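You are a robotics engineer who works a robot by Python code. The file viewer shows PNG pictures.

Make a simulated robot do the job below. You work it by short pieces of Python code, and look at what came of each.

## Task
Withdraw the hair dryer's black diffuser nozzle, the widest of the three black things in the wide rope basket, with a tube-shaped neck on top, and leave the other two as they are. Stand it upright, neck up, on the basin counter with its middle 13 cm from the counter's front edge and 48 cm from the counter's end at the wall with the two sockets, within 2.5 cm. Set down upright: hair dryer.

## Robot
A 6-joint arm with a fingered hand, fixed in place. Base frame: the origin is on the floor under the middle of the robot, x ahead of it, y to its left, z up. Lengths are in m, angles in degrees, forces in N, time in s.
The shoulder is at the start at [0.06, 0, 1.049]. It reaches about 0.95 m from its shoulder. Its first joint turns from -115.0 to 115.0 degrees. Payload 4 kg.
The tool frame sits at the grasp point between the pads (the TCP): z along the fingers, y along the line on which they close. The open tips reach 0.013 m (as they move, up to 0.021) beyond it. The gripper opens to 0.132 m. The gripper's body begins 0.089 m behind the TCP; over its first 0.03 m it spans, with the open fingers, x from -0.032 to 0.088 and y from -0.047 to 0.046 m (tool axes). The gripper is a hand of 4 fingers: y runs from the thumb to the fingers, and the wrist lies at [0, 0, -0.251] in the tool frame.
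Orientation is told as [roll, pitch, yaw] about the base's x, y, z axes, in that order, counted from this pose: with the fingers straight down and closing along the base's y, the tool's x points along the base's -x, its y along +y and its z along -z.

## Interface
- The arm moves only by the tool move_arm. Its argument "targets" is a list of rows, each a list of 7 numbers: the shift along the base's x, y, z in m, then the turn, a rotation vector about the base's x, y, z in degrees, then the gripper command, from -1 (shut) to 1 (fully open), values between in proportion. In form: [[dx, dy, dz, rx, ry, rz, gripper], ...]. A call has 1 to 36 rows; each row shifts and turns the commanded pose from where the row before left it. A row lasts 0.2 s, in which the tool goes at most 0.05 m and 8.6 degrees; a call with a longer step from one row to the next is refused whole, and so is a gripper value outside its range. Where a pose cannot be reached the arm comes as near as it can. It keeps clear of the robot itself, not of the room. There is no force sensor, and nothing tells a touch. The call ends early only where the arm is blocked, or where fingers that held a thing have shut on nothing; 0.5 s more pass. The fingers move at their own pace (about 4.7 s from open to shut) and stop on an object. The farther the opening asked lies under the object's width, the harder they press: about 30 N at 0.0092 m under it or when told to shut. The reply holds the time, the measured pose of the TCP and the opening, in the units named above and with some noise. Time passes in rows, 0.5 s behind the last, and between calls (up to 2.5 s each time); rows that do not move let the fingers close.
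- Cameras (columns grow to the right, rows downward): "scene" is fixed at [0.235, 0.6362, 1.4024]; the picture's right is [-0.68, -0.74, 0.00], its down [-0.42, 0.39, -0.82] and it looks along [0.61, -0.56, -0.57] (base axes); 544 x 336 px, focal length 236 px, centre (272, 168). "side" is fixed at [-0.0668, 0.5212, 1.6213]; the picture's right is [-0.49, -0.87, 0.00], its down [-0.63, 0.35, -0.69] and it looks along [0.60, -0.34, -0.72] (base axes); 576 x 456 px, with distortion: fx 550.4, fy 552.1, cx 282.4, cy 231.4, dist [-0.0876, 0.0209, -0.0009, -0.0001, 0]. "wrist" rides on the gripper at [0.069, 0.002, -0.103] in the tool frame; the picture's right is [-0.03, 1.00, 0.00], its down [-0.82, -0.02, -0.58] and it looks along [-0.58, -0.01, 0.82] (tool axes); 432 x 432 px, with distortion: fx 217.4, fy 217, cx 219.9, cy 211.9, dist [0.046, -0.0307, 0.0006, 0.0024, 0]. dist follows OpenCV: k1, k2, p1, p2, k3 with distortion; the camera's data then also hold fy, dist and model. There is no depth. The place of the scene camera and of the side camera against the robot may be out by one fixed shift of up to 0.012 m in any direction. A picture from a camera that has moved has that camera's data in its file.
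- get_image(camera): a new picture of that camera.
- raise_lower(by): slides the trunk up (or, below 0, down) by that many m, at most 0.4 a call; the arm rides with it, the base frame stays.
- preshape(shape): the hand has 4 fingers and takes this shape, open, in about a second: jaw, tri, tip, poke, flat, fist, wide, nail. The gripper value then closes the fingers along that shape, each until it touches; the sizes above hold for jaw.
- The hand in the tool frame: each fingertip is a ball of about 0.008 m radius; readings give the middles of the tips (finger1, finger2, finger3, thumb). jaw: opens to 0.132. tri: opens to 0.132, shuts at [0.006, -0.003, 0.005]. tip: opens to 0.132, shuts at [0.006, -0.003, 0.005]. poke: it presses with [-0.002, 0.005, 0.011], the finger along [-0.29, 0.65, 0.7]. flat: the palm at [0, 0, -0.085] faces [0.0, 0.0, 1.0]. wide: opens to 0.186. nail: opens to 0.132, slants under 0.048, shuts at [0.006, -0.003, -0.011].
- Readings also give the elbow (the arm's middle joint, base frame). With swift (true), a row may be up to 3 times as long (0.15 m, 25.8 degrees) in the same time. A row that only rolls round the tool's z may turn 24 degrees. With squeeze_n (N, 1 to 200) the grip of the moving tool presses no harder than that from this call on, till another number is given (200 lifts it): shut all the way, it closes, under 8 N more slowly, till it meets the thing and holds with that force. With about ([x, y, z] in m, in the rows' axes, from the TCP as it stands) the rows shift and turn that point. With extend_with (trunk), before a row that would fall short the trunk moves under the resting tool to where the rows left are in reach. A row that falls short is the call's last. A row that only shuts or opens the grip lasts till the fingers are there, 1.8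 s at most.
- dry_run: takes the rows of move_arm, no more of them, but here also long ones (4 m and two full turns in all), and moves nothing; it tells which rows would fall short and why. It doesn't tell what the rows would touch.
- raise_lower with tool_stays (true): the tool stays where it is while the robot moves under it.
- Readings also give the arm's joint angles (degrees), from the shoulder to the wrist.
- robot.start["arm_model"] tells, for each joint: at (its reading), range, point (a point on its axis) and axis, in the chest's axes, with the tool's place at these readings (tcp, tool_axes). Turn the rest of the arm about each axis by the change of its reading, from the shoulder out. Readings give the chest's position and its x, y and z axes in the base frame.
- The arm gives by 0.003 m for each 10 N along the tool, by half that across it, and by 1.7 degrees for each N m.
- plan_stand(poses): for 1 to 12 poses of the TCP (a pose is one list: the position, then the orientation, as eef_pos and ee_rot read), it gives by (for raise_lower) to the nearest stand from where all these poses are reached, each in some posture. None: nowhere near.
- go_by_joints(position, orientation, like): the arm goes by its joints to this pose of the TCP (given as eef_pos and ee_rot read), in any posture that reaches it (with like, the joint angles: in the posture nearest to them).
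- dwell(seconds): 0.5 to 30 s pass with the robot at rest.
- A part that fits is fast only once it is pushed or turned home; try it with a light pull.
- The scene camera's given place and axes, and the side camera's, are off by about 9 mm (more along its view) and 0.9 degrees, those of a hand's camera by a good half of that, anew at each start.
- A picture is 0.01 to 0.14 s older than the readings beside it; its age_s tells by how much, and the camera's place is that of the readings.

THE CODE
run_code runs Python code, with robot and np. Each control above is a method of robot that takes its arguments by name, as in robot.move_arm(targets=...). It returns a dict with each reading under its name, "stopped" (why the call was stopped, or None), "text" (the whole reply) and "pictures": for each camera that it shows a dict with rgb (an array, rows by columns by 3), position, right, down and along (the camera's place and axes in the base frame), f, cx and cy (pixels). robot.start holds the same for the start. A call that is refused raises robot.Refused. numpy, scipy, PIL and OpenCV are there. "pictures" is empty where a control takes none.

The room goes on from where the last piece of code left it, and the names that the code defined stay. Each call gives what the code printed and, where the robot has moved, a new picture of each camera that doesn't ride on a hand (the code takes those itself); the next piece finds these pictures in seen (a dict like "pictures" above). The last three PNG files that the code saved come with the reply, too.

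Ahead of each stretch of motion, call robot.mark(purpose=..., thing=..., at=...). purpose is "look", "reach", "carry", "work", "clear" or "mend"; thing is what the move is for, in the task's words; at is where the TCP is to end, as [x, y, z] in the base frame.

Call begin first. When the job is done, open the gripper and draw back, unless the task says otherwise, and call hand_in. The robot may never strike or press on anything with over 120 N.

Request:
begin()

```text
The code runs in /workdir/runs/start0.
time_s: 0.0
eef_pos: [0.3951, -0.0583, 1.2289]
ee_rot: [0.0, 0.0, -0.1]
gripper_width: 0.132
shape: jaw
fingertips: [[0.0184, 0.0735, 0.0056], [-0.0184, 0.074, 0.0051], [-0.0175, -0.0742, 0.005], [0.0185, -0.0745, 0.0048]]
joint angles: [9.9, 0.3, 0.0, 89.1, 0.0, 90.7, -99.9]
elbow: [0.098, -0.0061, 1.4396]
trunk travel left (down, up): [-0.756, 0.234]
chest position: [0.0007, 0.0002, 1.0479]
chest axes: [[1.0, 0.0002, 0.0], [-0.0002, 1.0, 0.0], [0.0, 0.0, 1.0]]
at 0 s; pictures: scene, side
```

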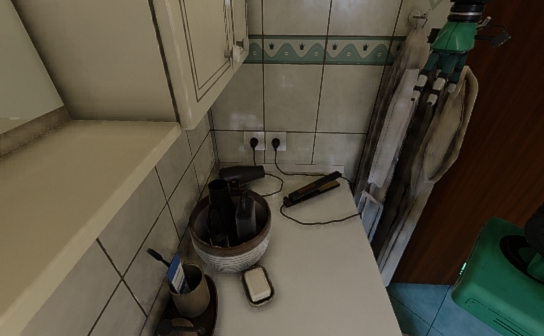

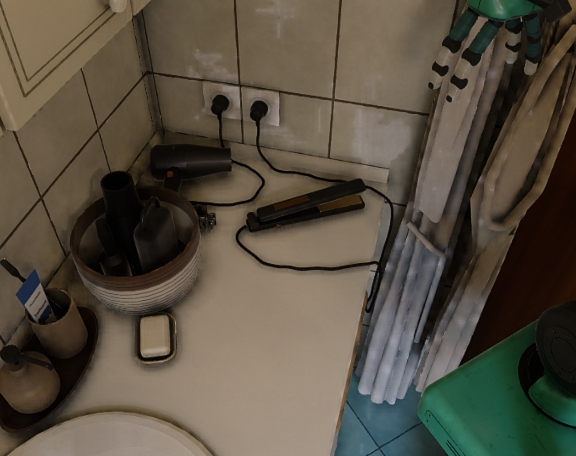

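```python
import cv2, json
from PIL import Image
S=robot.start
print({k:(v if k not in('pictures',) else list(v)) for k,v in S.items()})
for k,p in S['pictures'].items():
    print(k,{a:b for a,b in p.items() if a!='rgb'})
def save(img,name,scale=2,crop=None,gamma=1):
    im=np.asarray(img)
    if crop: im=im[crop[1]:crop[3],crop[0]:crop[2]]
    im=(255*(im.astype(float)/255)**gamma).clip(0,255).astype(np.uint8)
    im=cv2.resize(im,None,fx=scale,fy=scale,interpolation=cv2.INTER_CUBIC)
    Image.fromarray(im).save(name)
save(S['pictures']['side']['rgb'],'a.png',5,(50,130,250,330),0.55)
save(S['pictures']['scene']['rgb'],'b.png',7,(170,150,310,290),0.55)
w=robot.get_image(camera='wrist')
print(w.keys()); print({a:b for a,b in w['pictures']['wrist'].items() if a!='rgb'})
save(w['pictures']['wrist']['rgb'],'c.png',2,None,0.7)
```

```text
{'stopped': None, 'text': 'time_s: 0.0\neef_pos: [0.3951, -0.0583, 1.2289]\nee_rot: [0.0, 0.0, -0.1]\ngripper_width: 0.132\nshape: jaw\nfingertips: [[0.0184, 0.0735, 0.0056], [-0.0184, 0.074, 0.0051], [-0.0175, -0.0742, 0.005], [0.0185, -0.0745, 0.0048]]\njoint angles: [9.9, 0.3, 0.0, 89.1, 0.0, 90.7, -99.9]\nelbow: [0.098, -0.0061, 1.4396]\ntrunk travel left (down, up): [-0.756, 0.234]\nchest position: [0.0007, 0.0002, 1.0479]\nchest axes: [[1.0, 0.0002, 0.0], [-0.0002, 1.0, 0.0], [0.0, 0.0, 1.0]]', 'time_s': 0.0, 'eef_pos': [0.3951, -0.0583, 1.2289], 'ee_rot': [0.0, 0.0, -0.1], 'gripper_width': 0.132, 'shape': 'jaw', 'fingertips': [[0.0184, 0.0735, 0.0056], [-0.0184, 0.074, 0.0051], [-0.0175, -0.0742, 0.005], [0.0185, -0.0745, 0.0048]], 'joint angles': [9.9, 0.3, 0.0, 89.1, 0.0, 90.7, -99.9], 'elbow': [0.098, -0.0061, 1.4396], 'trunk travel left (down, up)': [-0.756, 0.234], 'chest position': [0.0007, 0.0002, 1.0479], 'chest axes': [[1.0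, 0.0002, 0.0], [-0.0002, 1.0, 0.0], [0.0, 0.0, 1.0]], 'pictures': ['scene', 'wrist', 'side'], 'arm_model': {'at': [9.94, 0.27, 0.0, 89.08, -0.01, 90.65, -99.94], 'range': [[-112.0, 112.0], [-18.0, 155.0], [0.0, 0.0], [2.0, 147.0], [-164.0, 164.0], [-115.0, 115.0], [-172.0, 172.0]], 'point': [[0.06, 0.0, -0.1], [0.06, 0.0, 0.0], [0.0606, -0.0001, 0.1169], [0.0985, -0.0068, 0.3897], [0.1927, -0.0233, 0.428], [0.3938, -0.0585, 0.4303], [0.3937, -0.0585, 0.3603]], 'axis': [[0.0, 0.0, -1.0], [0.1727, 0.985, 0.0], [0.0, 0.0, 0.0], [0.1727, 0.985, 0.0], [0.9849, -0.1727, 0.0113], [0.1727, 0.985, -0.0001], [-0.0001, -0.0001, -1.0]], 'slides': [False, False, False, False, False, False, False], 'tcp': [0.3937, -0.0585, 0.179], 'tool_axes': [[-1.0, 0.0, 0.0001], [0.0, 1.0, -0.0001], [-0.0001, -0.0001, -1.0]]}}
scene {'position': array([0.235 , 0.6362, 1.4024]), 'right': array([-0.6772, -0.7358,  0.    ]), 'down': array([-0.4184,  0.3851, -0.8226]), 'along': array([ 0.6052, -0.5571, -0.5687]), 'f': 235.7, 'cx': 272.0, 'cy': 168.0, 'age_s': 0.067}
wrist {'position': array([ 0.3247, -0.0571,  1.3314]), 'right': array([ 2.440e-02,  9.997e-01, -3.000e-04]), 'down': array([ 0.8174, -0.0198,  0.5757]), 'along': array([ 0.5755, -0.0144, -0.8176]), 'f': 217.4, 'cx': 219.9, 'cy': 211.9, 'fy': 217.0, 'dist': array([ 0.046 , -0.0307,  0.0006,  0.0024,  0.    ]), 'model': 'radial', 'age_s': 0.035}
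side {'position': array([-0.0668,  0.5212,  1.6213]), 'right': array([-0.4922, -0.8705,  0.    ]), 'down': array([-0.6274,  0.3547, -0.6933]), 'along': array([ 0.6035, -0.3412, -0.7207]), 'f': 550.4, 'cx': 282.4, 'cy': 231.4, 'fy': 552.1, 'dist': array([-0.0876,  0.0209, -0.0009, -0.0001,  0.    ]), 'model': 'radial', 'age_s': 0.107}
dict_keys(['stopped', 'text', 'taken', 'pictures'])
{'position': array([ 0.3247, -0.0571,  1.3314]), 'right': array([ 2.440e-02,  9.997e-01, -3.000e-04]), 'down': array([ 0.8174, -0.0198,  0.5757]), 'along': array([ 0.5755, -0.0144, -0.8176]), 'f': 217.4, 'cx': 219.9, 'cy': 211.9, 'fy': 217.0, 'dist': array([ 0.046 , -0.0307,  0.0006,  0.0024,  0.    ]), 'model': 'radial', 'age_s': 0.035}
at 0 s; pictures: a.png, b.png, c.png
```

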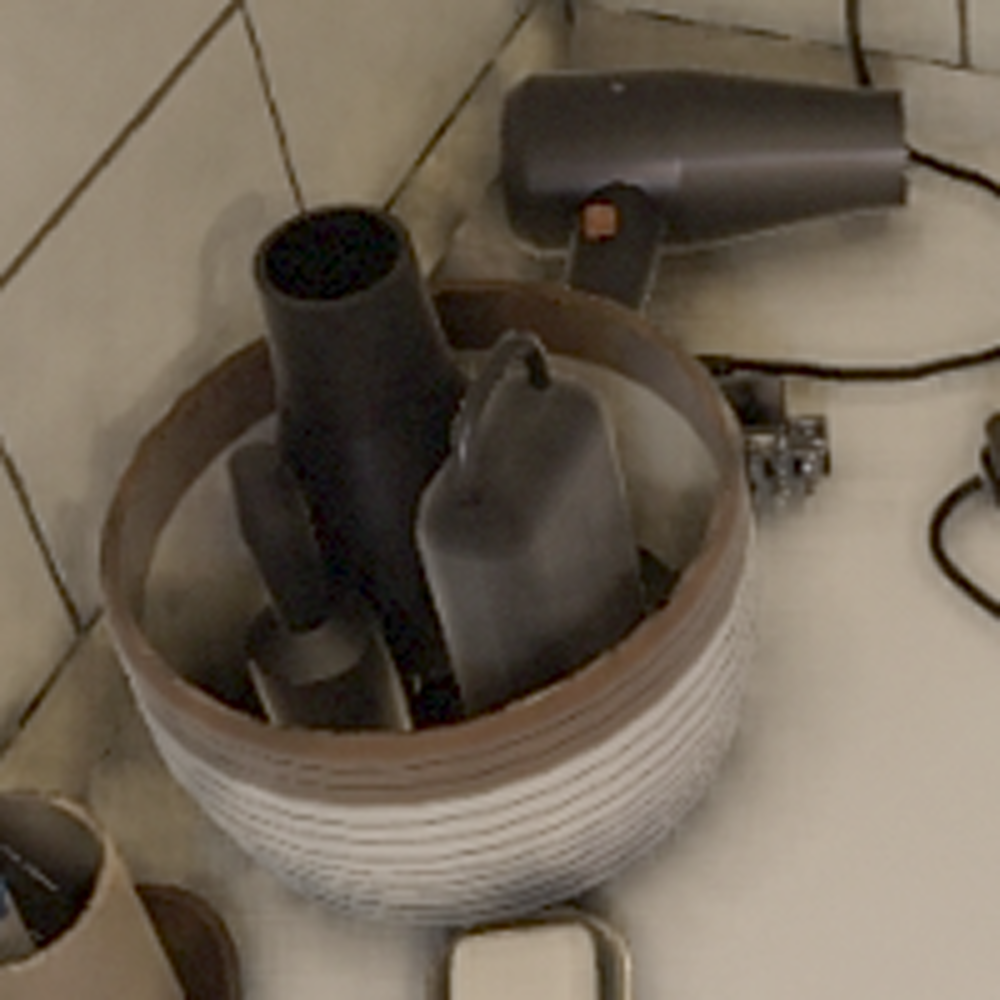

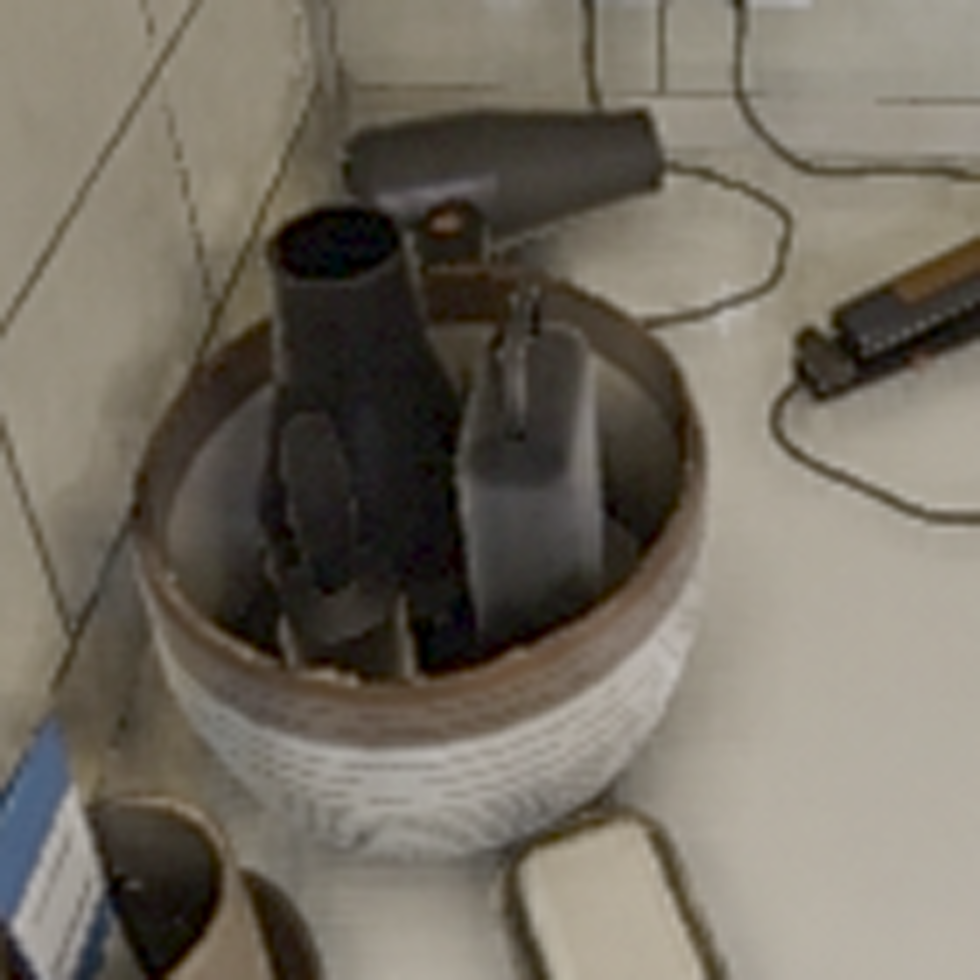

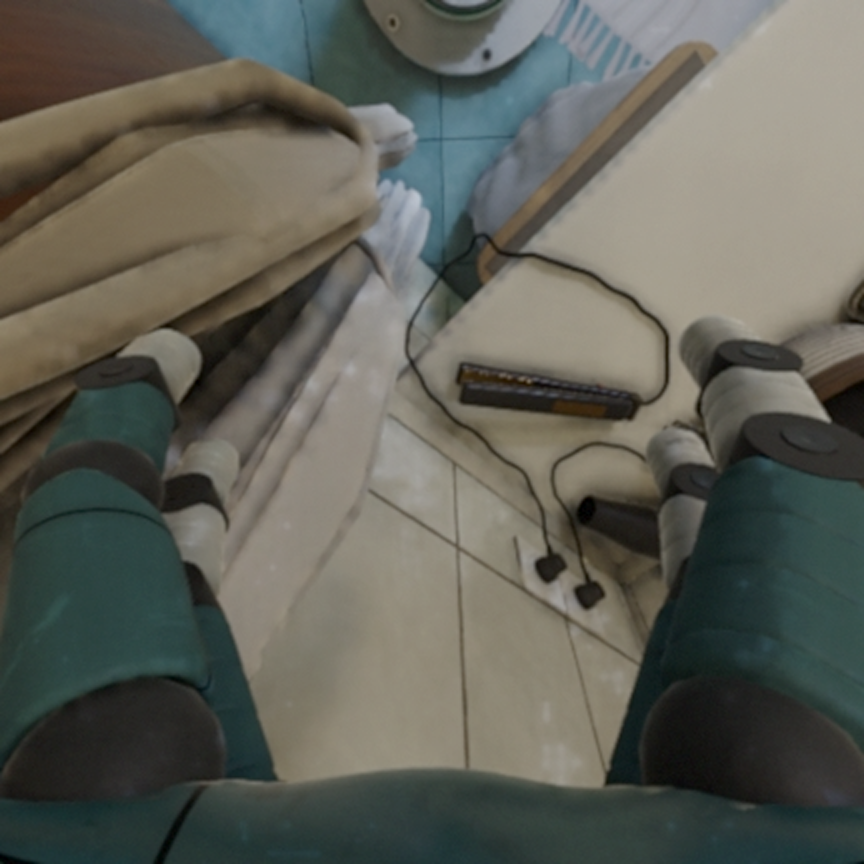

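```python
def grab(cam,n=6):
    ps=[robot.get_image(camera=cam)['pictures'][cam] for _ in range(n)]
    p=dict(ps[-1]); p['rgb']=np.mean([q['rgb'].astype(float) for q in ps],0)
    for k in('position','right','down','along'): p[k]=np.mean([q[k] for q in ps],0)
    return p
C0={c:grab(c,8) for c in('scene','side','wrist')}
def K(p): return np.array([[p['f'],0,p['cx']],[0,p.get('fy',p['f']),p['cy']],[0,0,1.]])
def D(p): return np.array(p.get('dist',np.zeros(5)),float)
def Rm(p):
    R=np.array([p['right'],p['down'],p['along']],float); u,s,v=np.linalg.svd(R); return u@v
def ray(p,uv):
    x=cv2.undistortPointsIter(np.array([[uv]],float),K(p),D(p),None,None,(3,100,1e-9))[0,0]
    d=Rm(p).T@np.array([x[0],x[1],1]); return np.array(p['position'],float),d/np.linalg.norm(d)
def proj(p,X):
    X=np.atleast_2d(X).astype(float); Y=(X-p['position'])@Rm(p).T
    return cv2.projectPoints(Y,np.zeros(3),np.zeros(3),K(p),D(p))[0][:,0]
def onz(p,uv,z):
    o,d=ray(p,uv); return o+d*(z-o[2])/d[2]
def tri(obs):
    A=np.zeros((3,3));b=np.zeros(3)
    for p,uv in obs:
        o,d=ray(p,uv);M=np.eye(3)-np.outer(d,d);A+=M;b+=M@o
    X=np.linalg.solve(A,b)
    return X,[np.round(proj(p,X)[0]-uv,1) for p,uv in obs]
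def savegrid(img,name,scale,crop,gamma=0.6,step=10,marks=None):
    im=np.asarray(img)[crop[1]:crop[3],crop[0]:crop[2]]
    im=(255*(im.astype(float)/255)**gamma).clip(0,255).astype(np.uint8)
    im=np.ascontiguousarray(cv2.resize(im,None,fx=scale,fy=scale,interpolation=cv2.INTER_CUBIC))
    for x in range(-(-crop[0]//step)*step,crop[2],step):
        X=int((x-crop[0]+.5)*scale); cv2.line(im,(X,0),(X,8),(255,255,0),1); cv2.putText(im,str(x),(X-12,20),0,0.38,(255,255,0),1)
        for y in range(-(-crop[1]//step)*step,crop[3],step):
            cv2.circle(im,(X,int((y-crop[1]+.5)*scale)),1,(0,255,255),-1)
    for y in range(-(-crop[1]//step)*step,crop[3],step):
        Y=int((y-crop[1]+.5)*scale); cv2.putText(im,str(y),(2,Y+4),0,0.38,(255,255,0),1)
    if marks is not None:
        for m in marks: cv2.circle(im,(int((m[0]-crop[0]+.5)*scale),int((m[1]-crop[1]+.5)*scale)),2,(255,0,0),-1)
    Image.fromarray(im).save(name)
savegrid(C0['side']['rgb'],'a.png',2.5,(0,0,576,456),step=20)
savegrid(C0['scene']['rgb'],'b.png',3,(0,0,544,336),step=20)
savegrid(C0['wrist']['rgb'],'c.png',4,(160,0,432,340),gamma=.8,step=20)
```

```text
at 0 s; pictures: a.png, b.png, c.png
```

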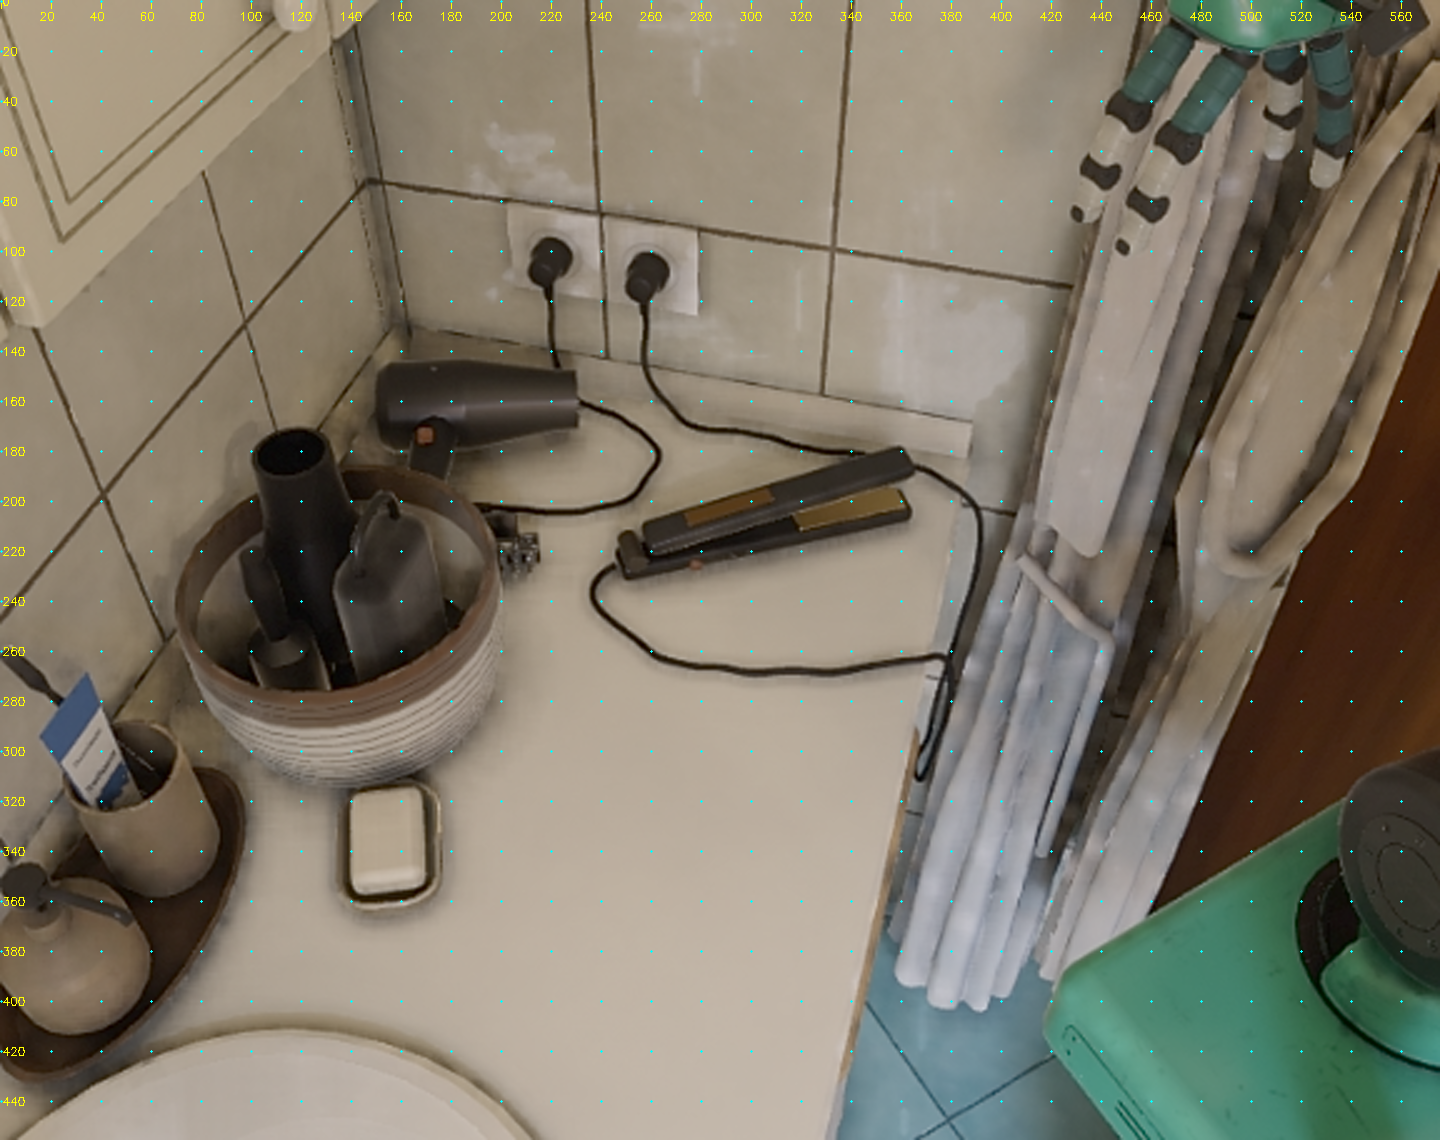

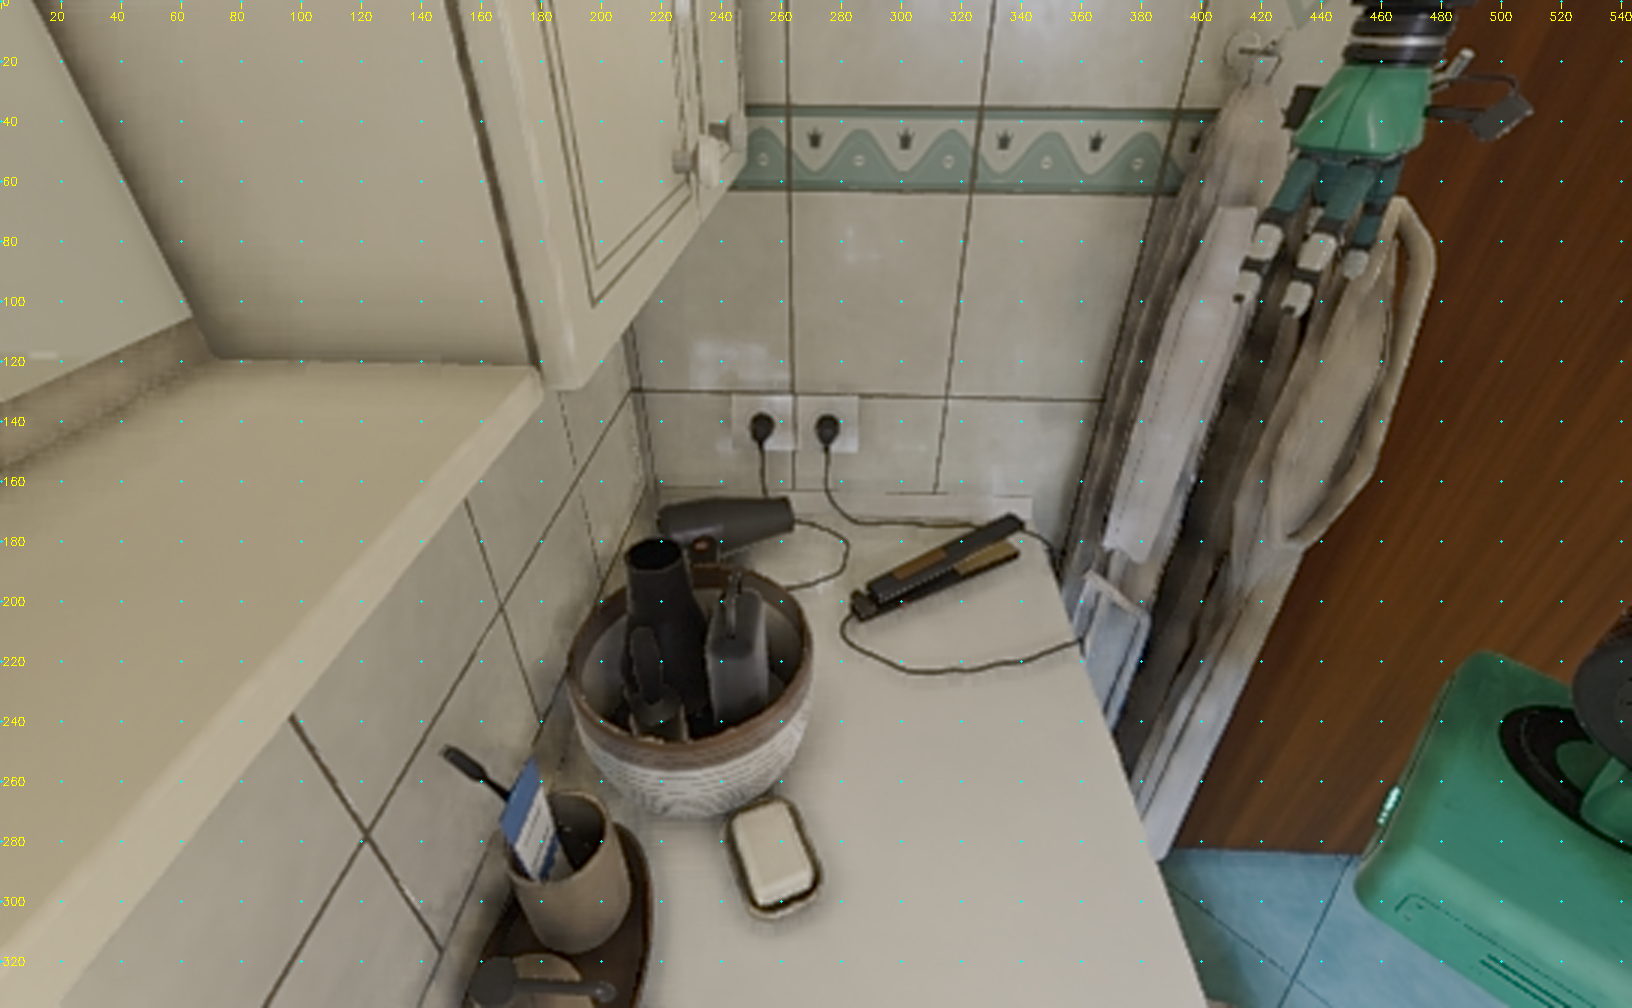

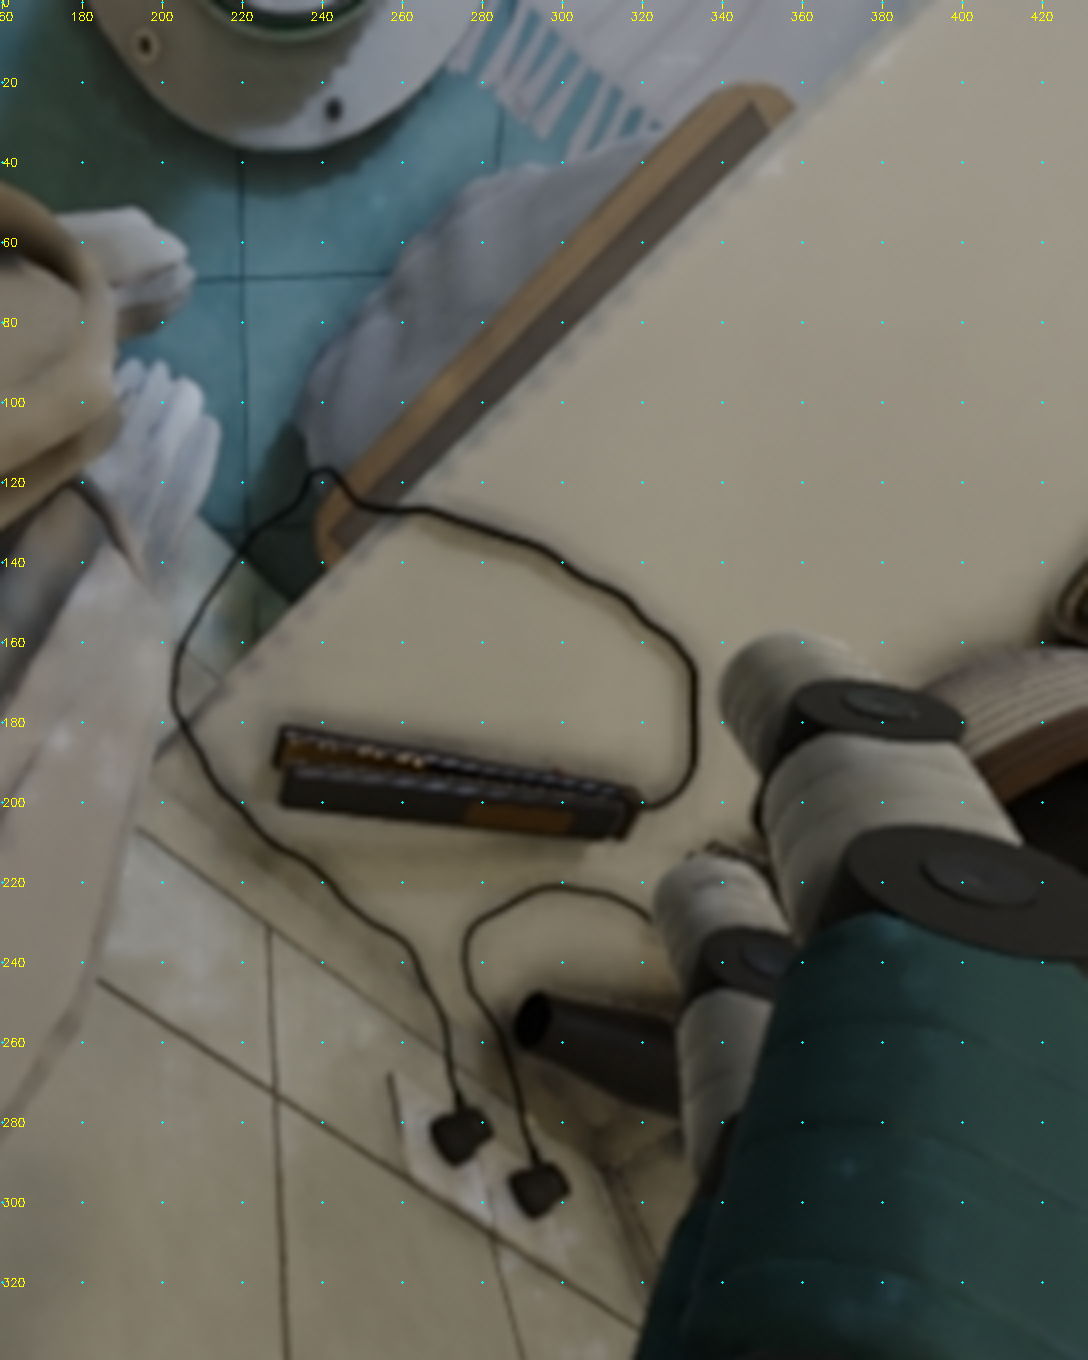

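```python
sc,sd,wr=C0['scene'],C0['side'],C0['wrist']
F={'tileA':((317,131.6),(333,98.6),(228.5,273)),
'tileB':((264,130.6),(240,85),(282.5,307.5)),
'tileAbot':((311.3,163.8),(328.5,157),(226.5,231.5)),
'upstand_top_front':((343.5,165),(388,168.5),(193.5,206.5)),
'redbtn':((301.5,200.8),(277.5,225.3),(298.5,192.5)),
'neck':((217.5,184.3),(116,180.5),None),
'soap':((256,284),(154,335),None),
'cabcorner':((190,128.5),(13,130),None),
'cabin':((197.5,101),(24,96),None),
'dryerbtn':((233.7,181.3),(169.4,173.2),None),
'backtile':((167,202),(97.5,129),None),
'backtile2':((122,278),(40.7,198),None),
'corner':((210.5,129.5),(146.5,71.5),None),
'handle':((245,191),(153,197),None),
'brush':((214.5,209.5),(101,220),None),
'cordedge':((360,213),(374,261.5),(258,126.5)),
}
for k,v in F.items():
    obs=[(p,uv) for p,uv in zip((sc,sd,wr),v) if uv]
    X,r=tri(obs); print(k,X.round(3),r)
    if len(obs)==3: print('    two',tri(obs[:2])[0].round(3))
savegrid(sd['rgb'],'a.png',7,(410,0,576,120),step=10)
savegrid(sc['rgb'],'b.png',9,(400,20,520,120),step=10)
savegrid(sd['rgb'],'c.png',7,(60,160,210,320),gamma=.45,step=10)
```

```text
tileA [ 0.725 -0.047  1.004] [array([-0.4, -0.2]), array([ 0.8, -0.1]), array([ 0.3, -0.5])]
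    two [ 0.719 -0.041  1.008]
tileB [0.869 0.095 1.002] [array([-0. ,  0.1]), array([ 0.1, -0.3]), array([ 0.1, -0.1])]
    two [0.867 0.096 1.003]
tileAbot [ 0.733 -0.049  0.849] [array([0.1, 0.2]), array([-0.5, -0.8]), array([-0.1, -0.4])]
    two [ 0.734 -0.051  0.847]
upstand_top_front [ 0.634 -0.136  0.854] [array([-0.1, -0.2]), array([-1.8, -1.8]), array([-0.8, -2.3])]
    two [ 0.637 -0.144  0.846]
redbtn [0.619 0.143 0.831] [array([-0.3,  1. ]), array([ 0.9, -2. ]), array([ 0.3, -0.2])]
    two [0.611 0.149 0.84 ]
neck [0.668 0.423 1.03 ] [array([0.3, 0.8]), array([-0.3, -1.3])]
soap [0.491 0.455 0.836] [array([-0.1,  1.8]), array([ 0.7, -2.4])]
cabcorner [0.482 0.537 1.286] [array([-0.2, -0.3]), array([0.2, 0.3])]
cabin [0.501 0.514 1.309] [array([-0.7, -0.9]), array([0.8, 1. ])]
dryerbtn [0.796 0.299 0.901] [array([0.2, 0.7]), array([-0.3, -1.2])]
backtile [0.696 0.484 1.072] [array([ 19.5, -25.4]), array([-29.4,  32.7])]
backtile2 [0.179 0.58  1.445] [array([-557.7,  190.6]), array([-115.8,    9. ])]
corner [0.992 0.256 1.018] [array([-0.2, -0.4]), array([0.4, 0.7])]
handle [0.612 0.38  1.018] [array([0.2, 0.8]), array([-0.2, -1.3])]
brush [0.61  0.469 1.014] [array([0.4, 1.5]), array([-0.3, -2.3])]
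cordedge [0.453 0.025 0.816] [array([0.3, 0.5]), array([-0.6, -1.1]), array([-0.3, -0.2])]
    two [0.455 0.021 0.812]
at 0 s; pictures: a.png, b.png, c.png
```

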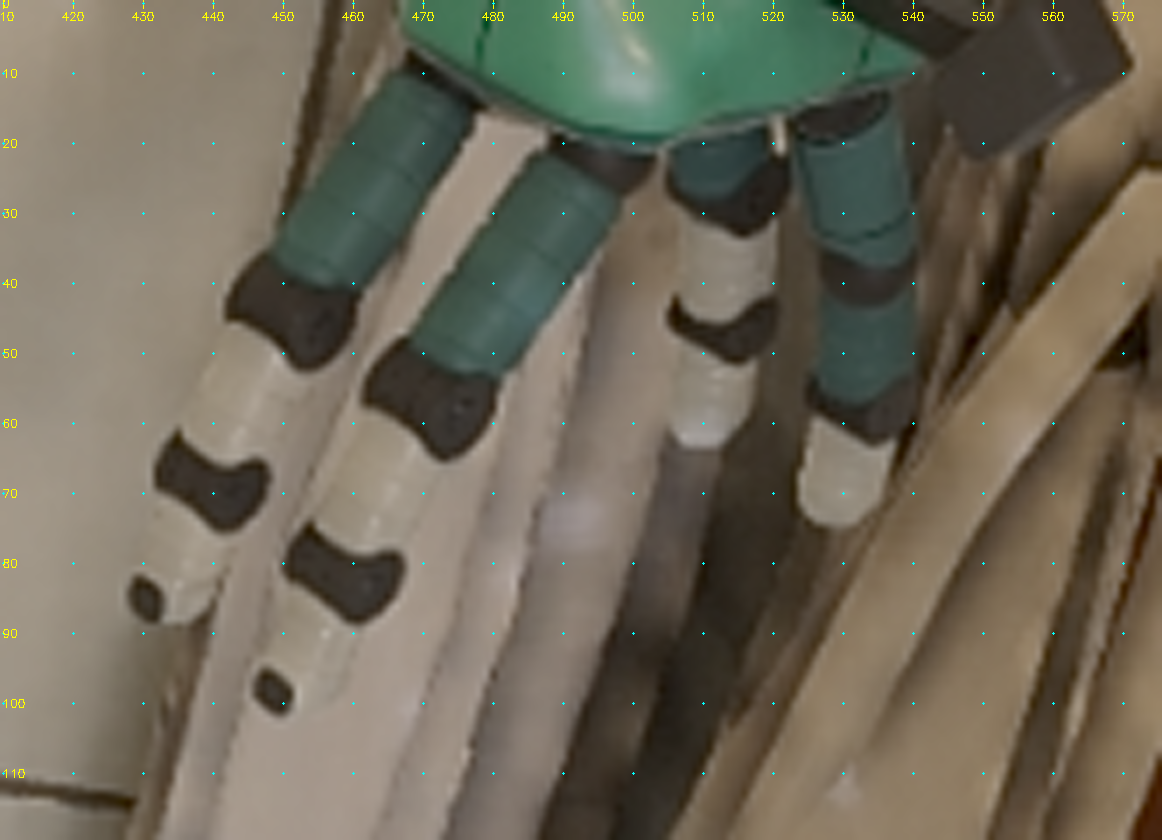

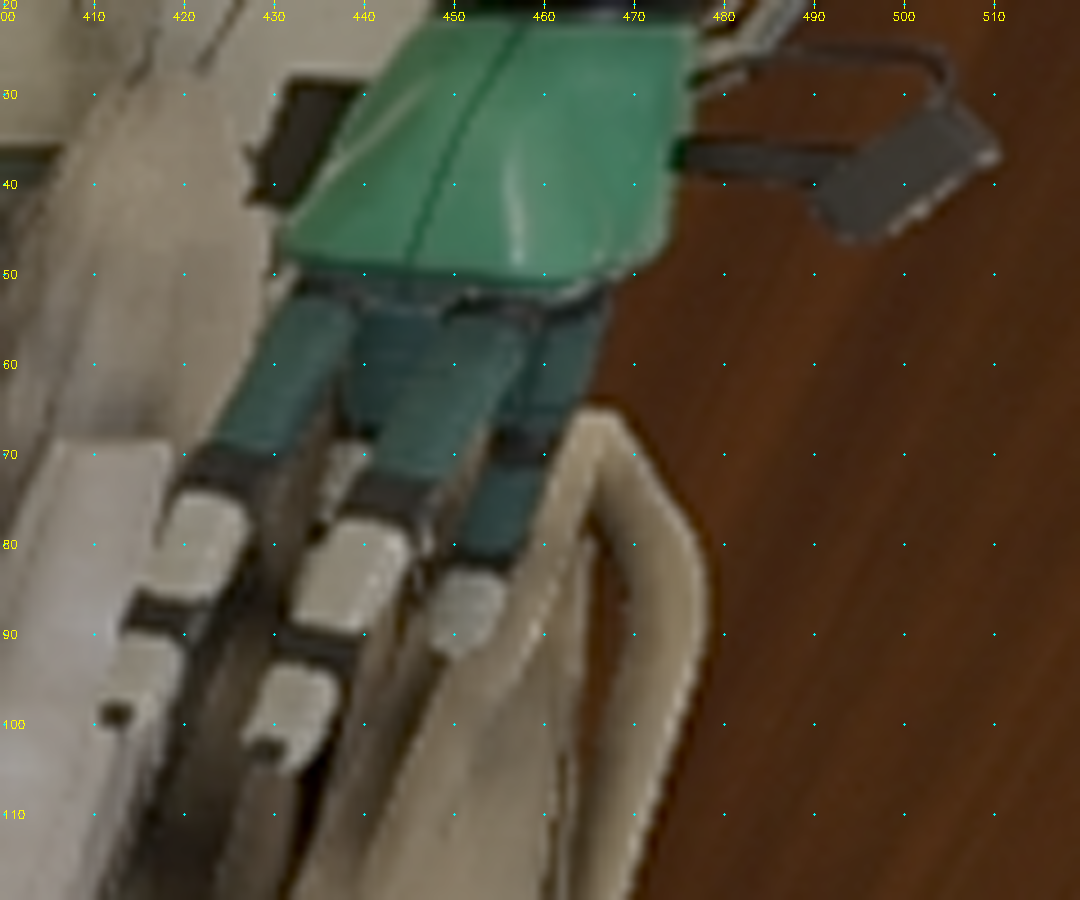

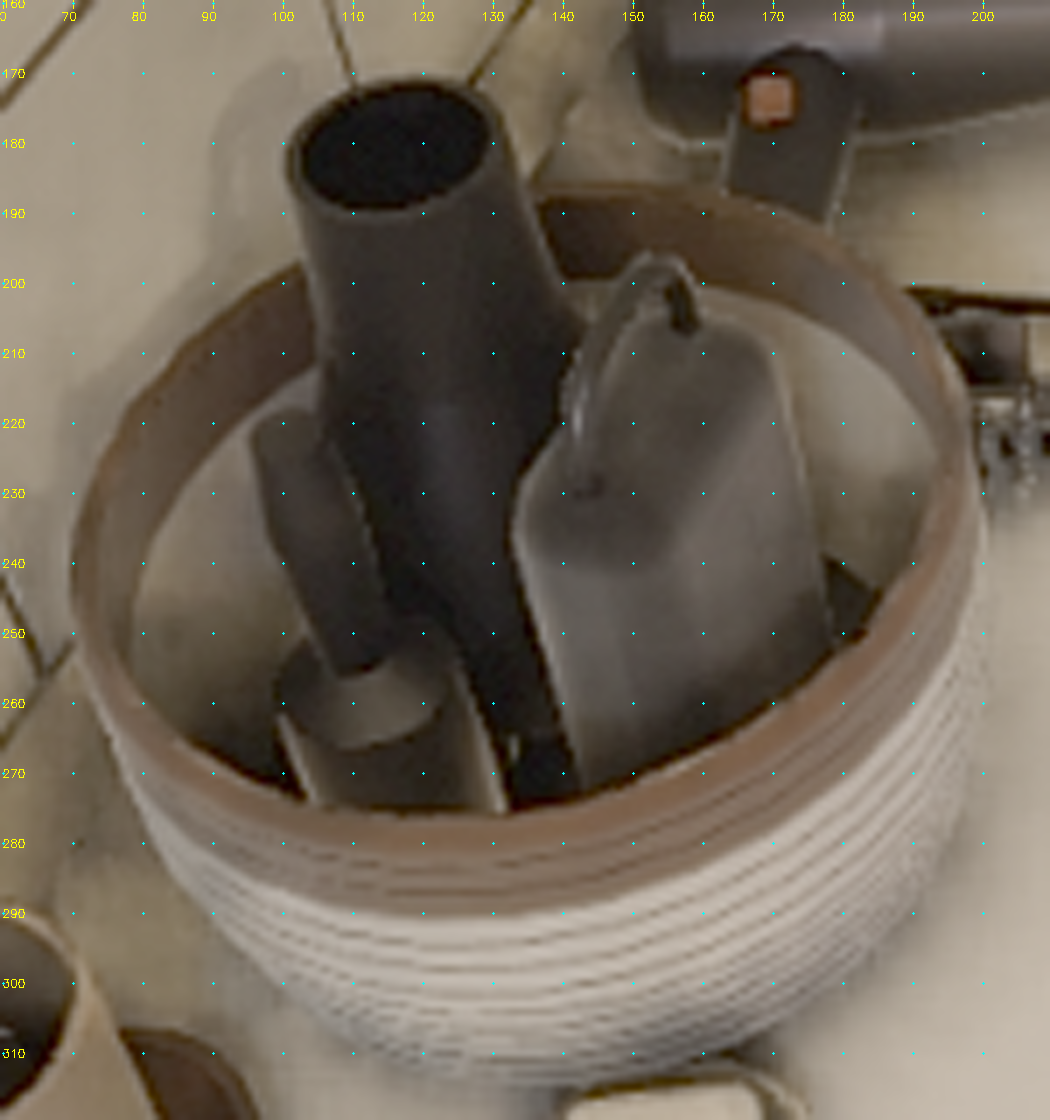

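```python
C0={c:grab(c,30) for c in('scene','side','wrist')}
sc,sd,wr=C0['scene'],C0['side'],C0['wrist']
savegrid(np.clip(sd['rgb']*4,0,255),'a.png',8,(70,160,200,290),gamma=.6,step=10)
savegrid(np.clip(sc['rgb']*4,0,255),'b.png',12,(185,170,275,255),gamma=.7,step=10)
savegrid(sd['rgb'],'c.png',5,(300,130,440,330),gamma=.8,step=10)
```

```text
at 0 s; pictures: a.png, b.png, c.png
```

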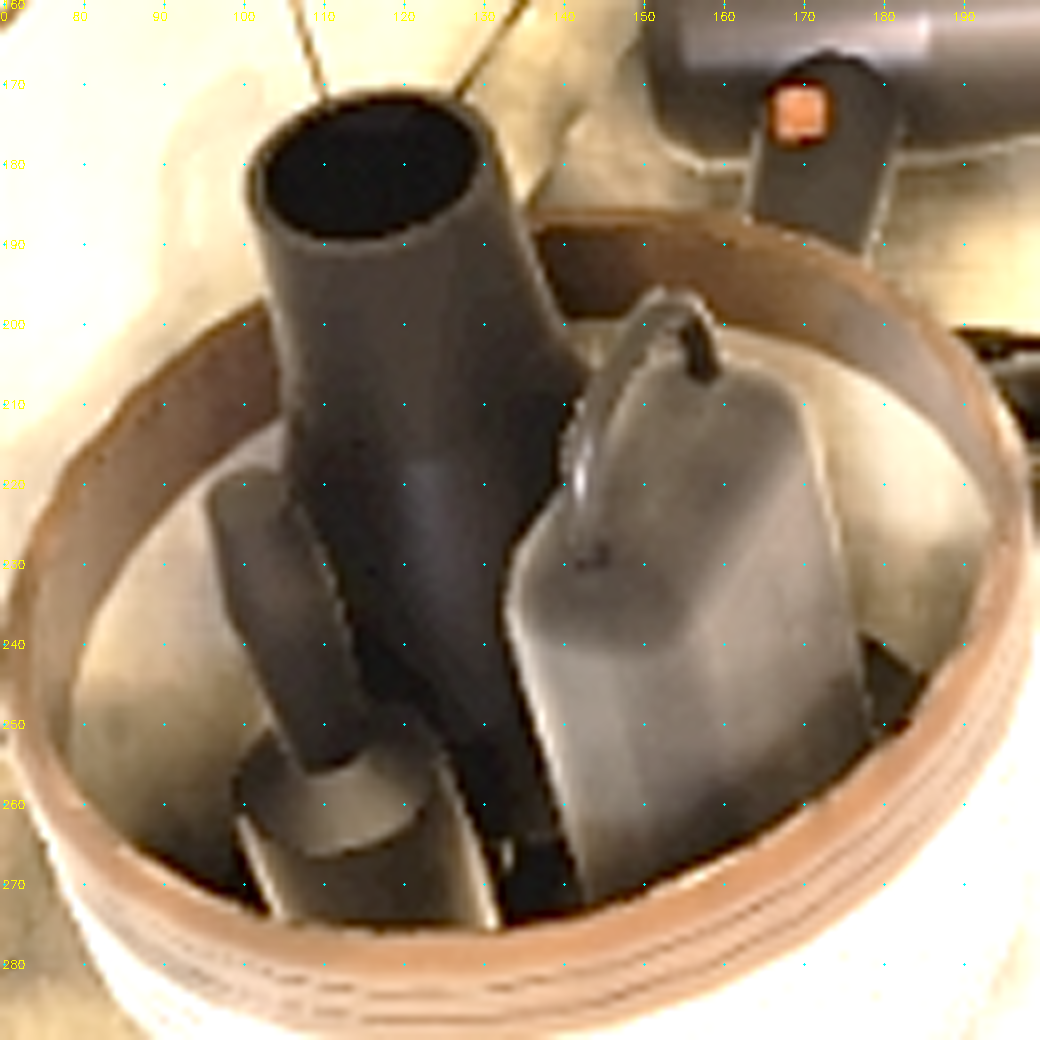

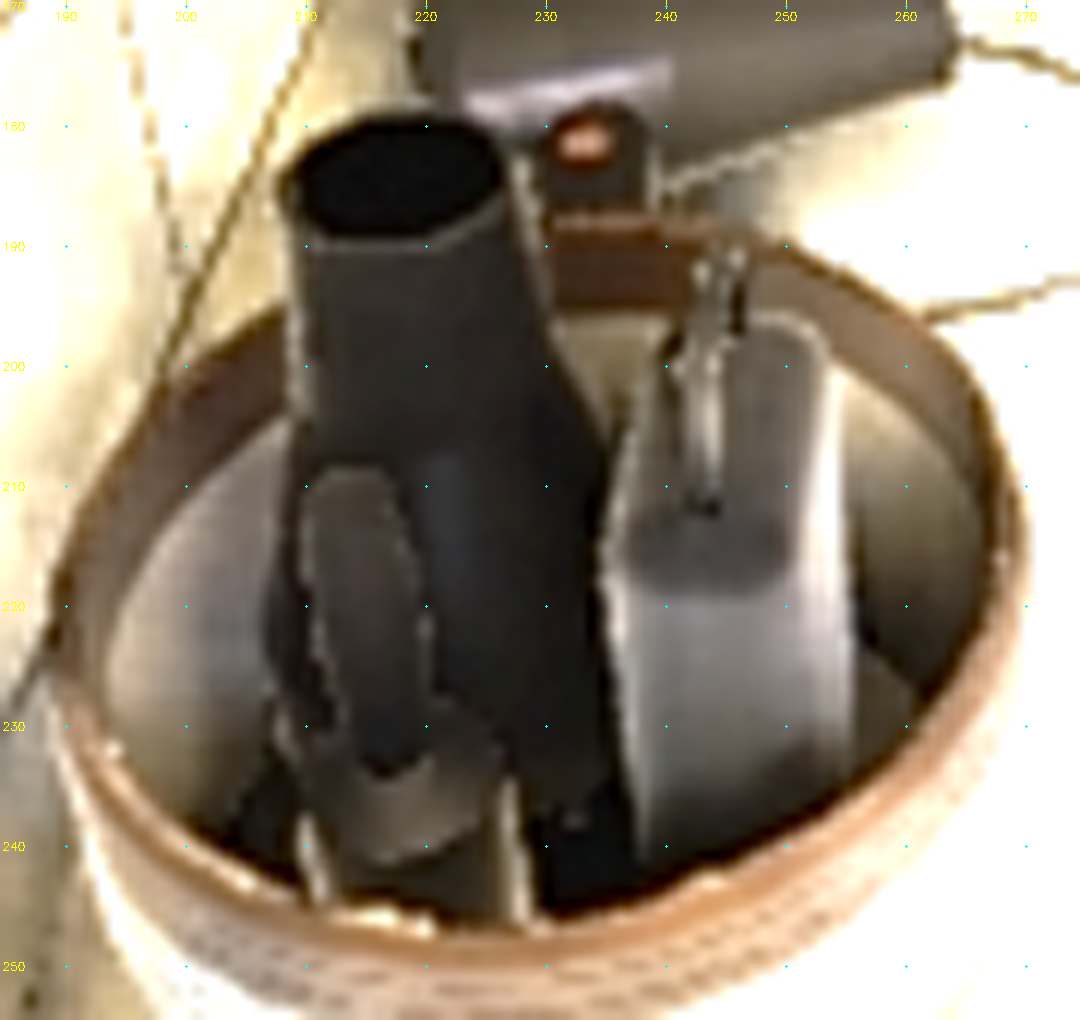

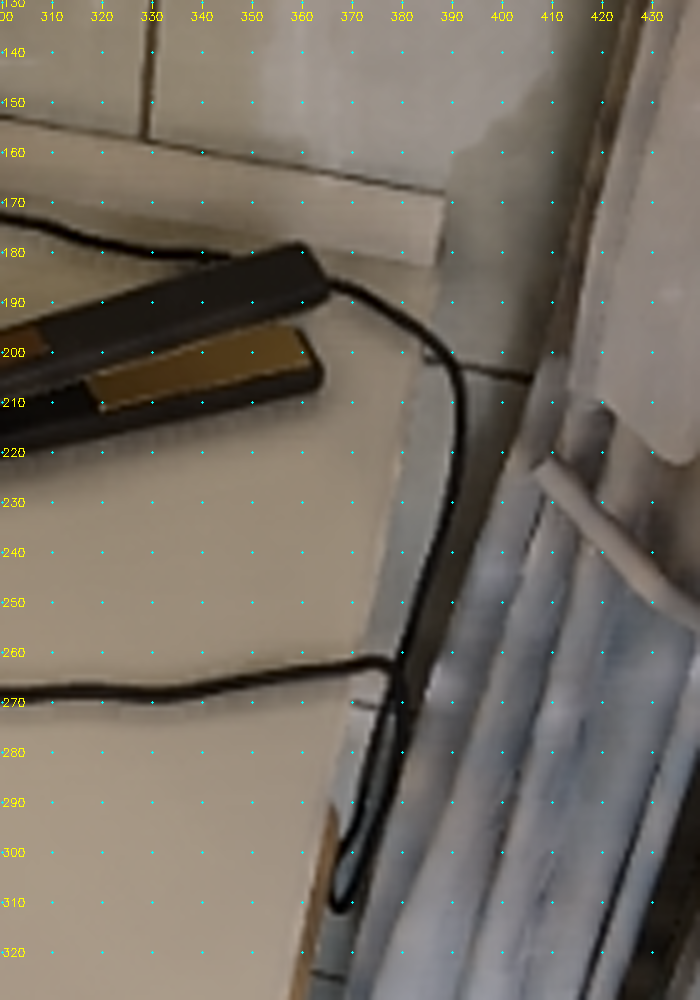

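```python
from scipy.spatial.transform import Rotation as Rot
from scipy.optimize import least_squares
from scipy.ndimage import map_coordinates, gaussian_filter1d
def trace(p,a,b,n=12,w=3,mode='dark',ch=None):
    g=p['rgb'].mean(2) if ch is None else p['rgb']@np.array(ch,float)
    a=np.array(a,float);b=np.array(b,float);t=(b-a)/np.linalg.norm(b-a);nn=np.array([-t[1],t[0]])
    out=[];s=np.arange(-w,w+.01,.1)
    for f in np.linspace(0,1,n):
        c=a+(b-a)*f
        pr=np.mean([map_coordinates(g,[(c[1]+k*t[1]+s*nn[1]),(c[0]+k*t[0]+s*nn[0])],order=3,mode='nearest') for k in(-2,-1,0,1,2)],0)
        pr=gaussian_filter1d(pr,4,mode='nearest')
        i=np.argmin(pr) if mode=='dark' else np.argmax(np.abs(np.gradient(pr)))
        out.append(c+s[i]*nn)
    return np.array(out)
R0=np.diag([-1.,1,-1])
def toolR(rpy): return Rot.from_euler('xyz',rpy,degrees=True).as_matrix()@R0
T=toolR(S['ee_rot']);P=np.array(S['eef_pos'])
tips=np.array(S['fingertips'])@T.T+P
for p in (sc,sd,wr): print(proj(p,tips).round(1).tolist())
L={'H1':{'side':trace(sd,(160,73.3),(420,113),16),'scene':trace(sc,(220,129.8),(362,133),16),'wrist':trace(wr,(187,246.5),(314,329),16)},
'VA':{'side':trace(sd,(338.5,15),(328.7,152)),'scene':trace(sc,(323.5,70),(311.7,160)),'wrist':trace(wr,(226.7,236),(233.5,380))},
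'VB':{'side':trace(sd,(235,10),(242,138)),'scene':trace(sc,(263,70),(264,158)),'wrist':trace(wr,(284,313),(299.5,376))},
'UP':{'side':trace(sd,(245,143),(384,167.5)),'scene':trace(sc,(297,164),(340,165)),'wrist':trace(wr,(196,208),(266,260))},
'FE':{'side':trace(sd,(383,205),(366,285),10,3,'edge',(1,0,-1)),'scene':trace(sc,(362,222),(400,330),12,3,'edge'),'wrist':trace(wr,(216,169),(388,3),20,4,'edge')}}
savegrid(sd['rgb'],'a.png',2.5,(0,0,576,456),step=40,marks=np.vstack([l['side'] for l in L.values()]+[proj(sd,tips)]))
savegrid(sc['rgb'],'b.png',3,(100,0,544,336),step=40,marks=np.vstack([l['scene'] for l in L.values()]+[proj(sc,tips)]))
savegrid(wr['rgb'],'c.png',3,(0,0,432,432),step=40,marks=np.vstack([l['wrist'] for l in L.values()]+[proj(wr,tips)]))
```

```text
[[431.4, 101.2], [414.4, 97.2], [436.8, 85.3], [452.0, 88.1]]
[[448.4, 95.0], [430.2, 81.9], [506.9, 57.5], [525.3, 68.4]]
[[358.8, 172.4], [339.7, 226.8], [105.0, 229.7], [82.4, 178.7]]
at 0 s; pictures: a.png, b.png, c.png
```

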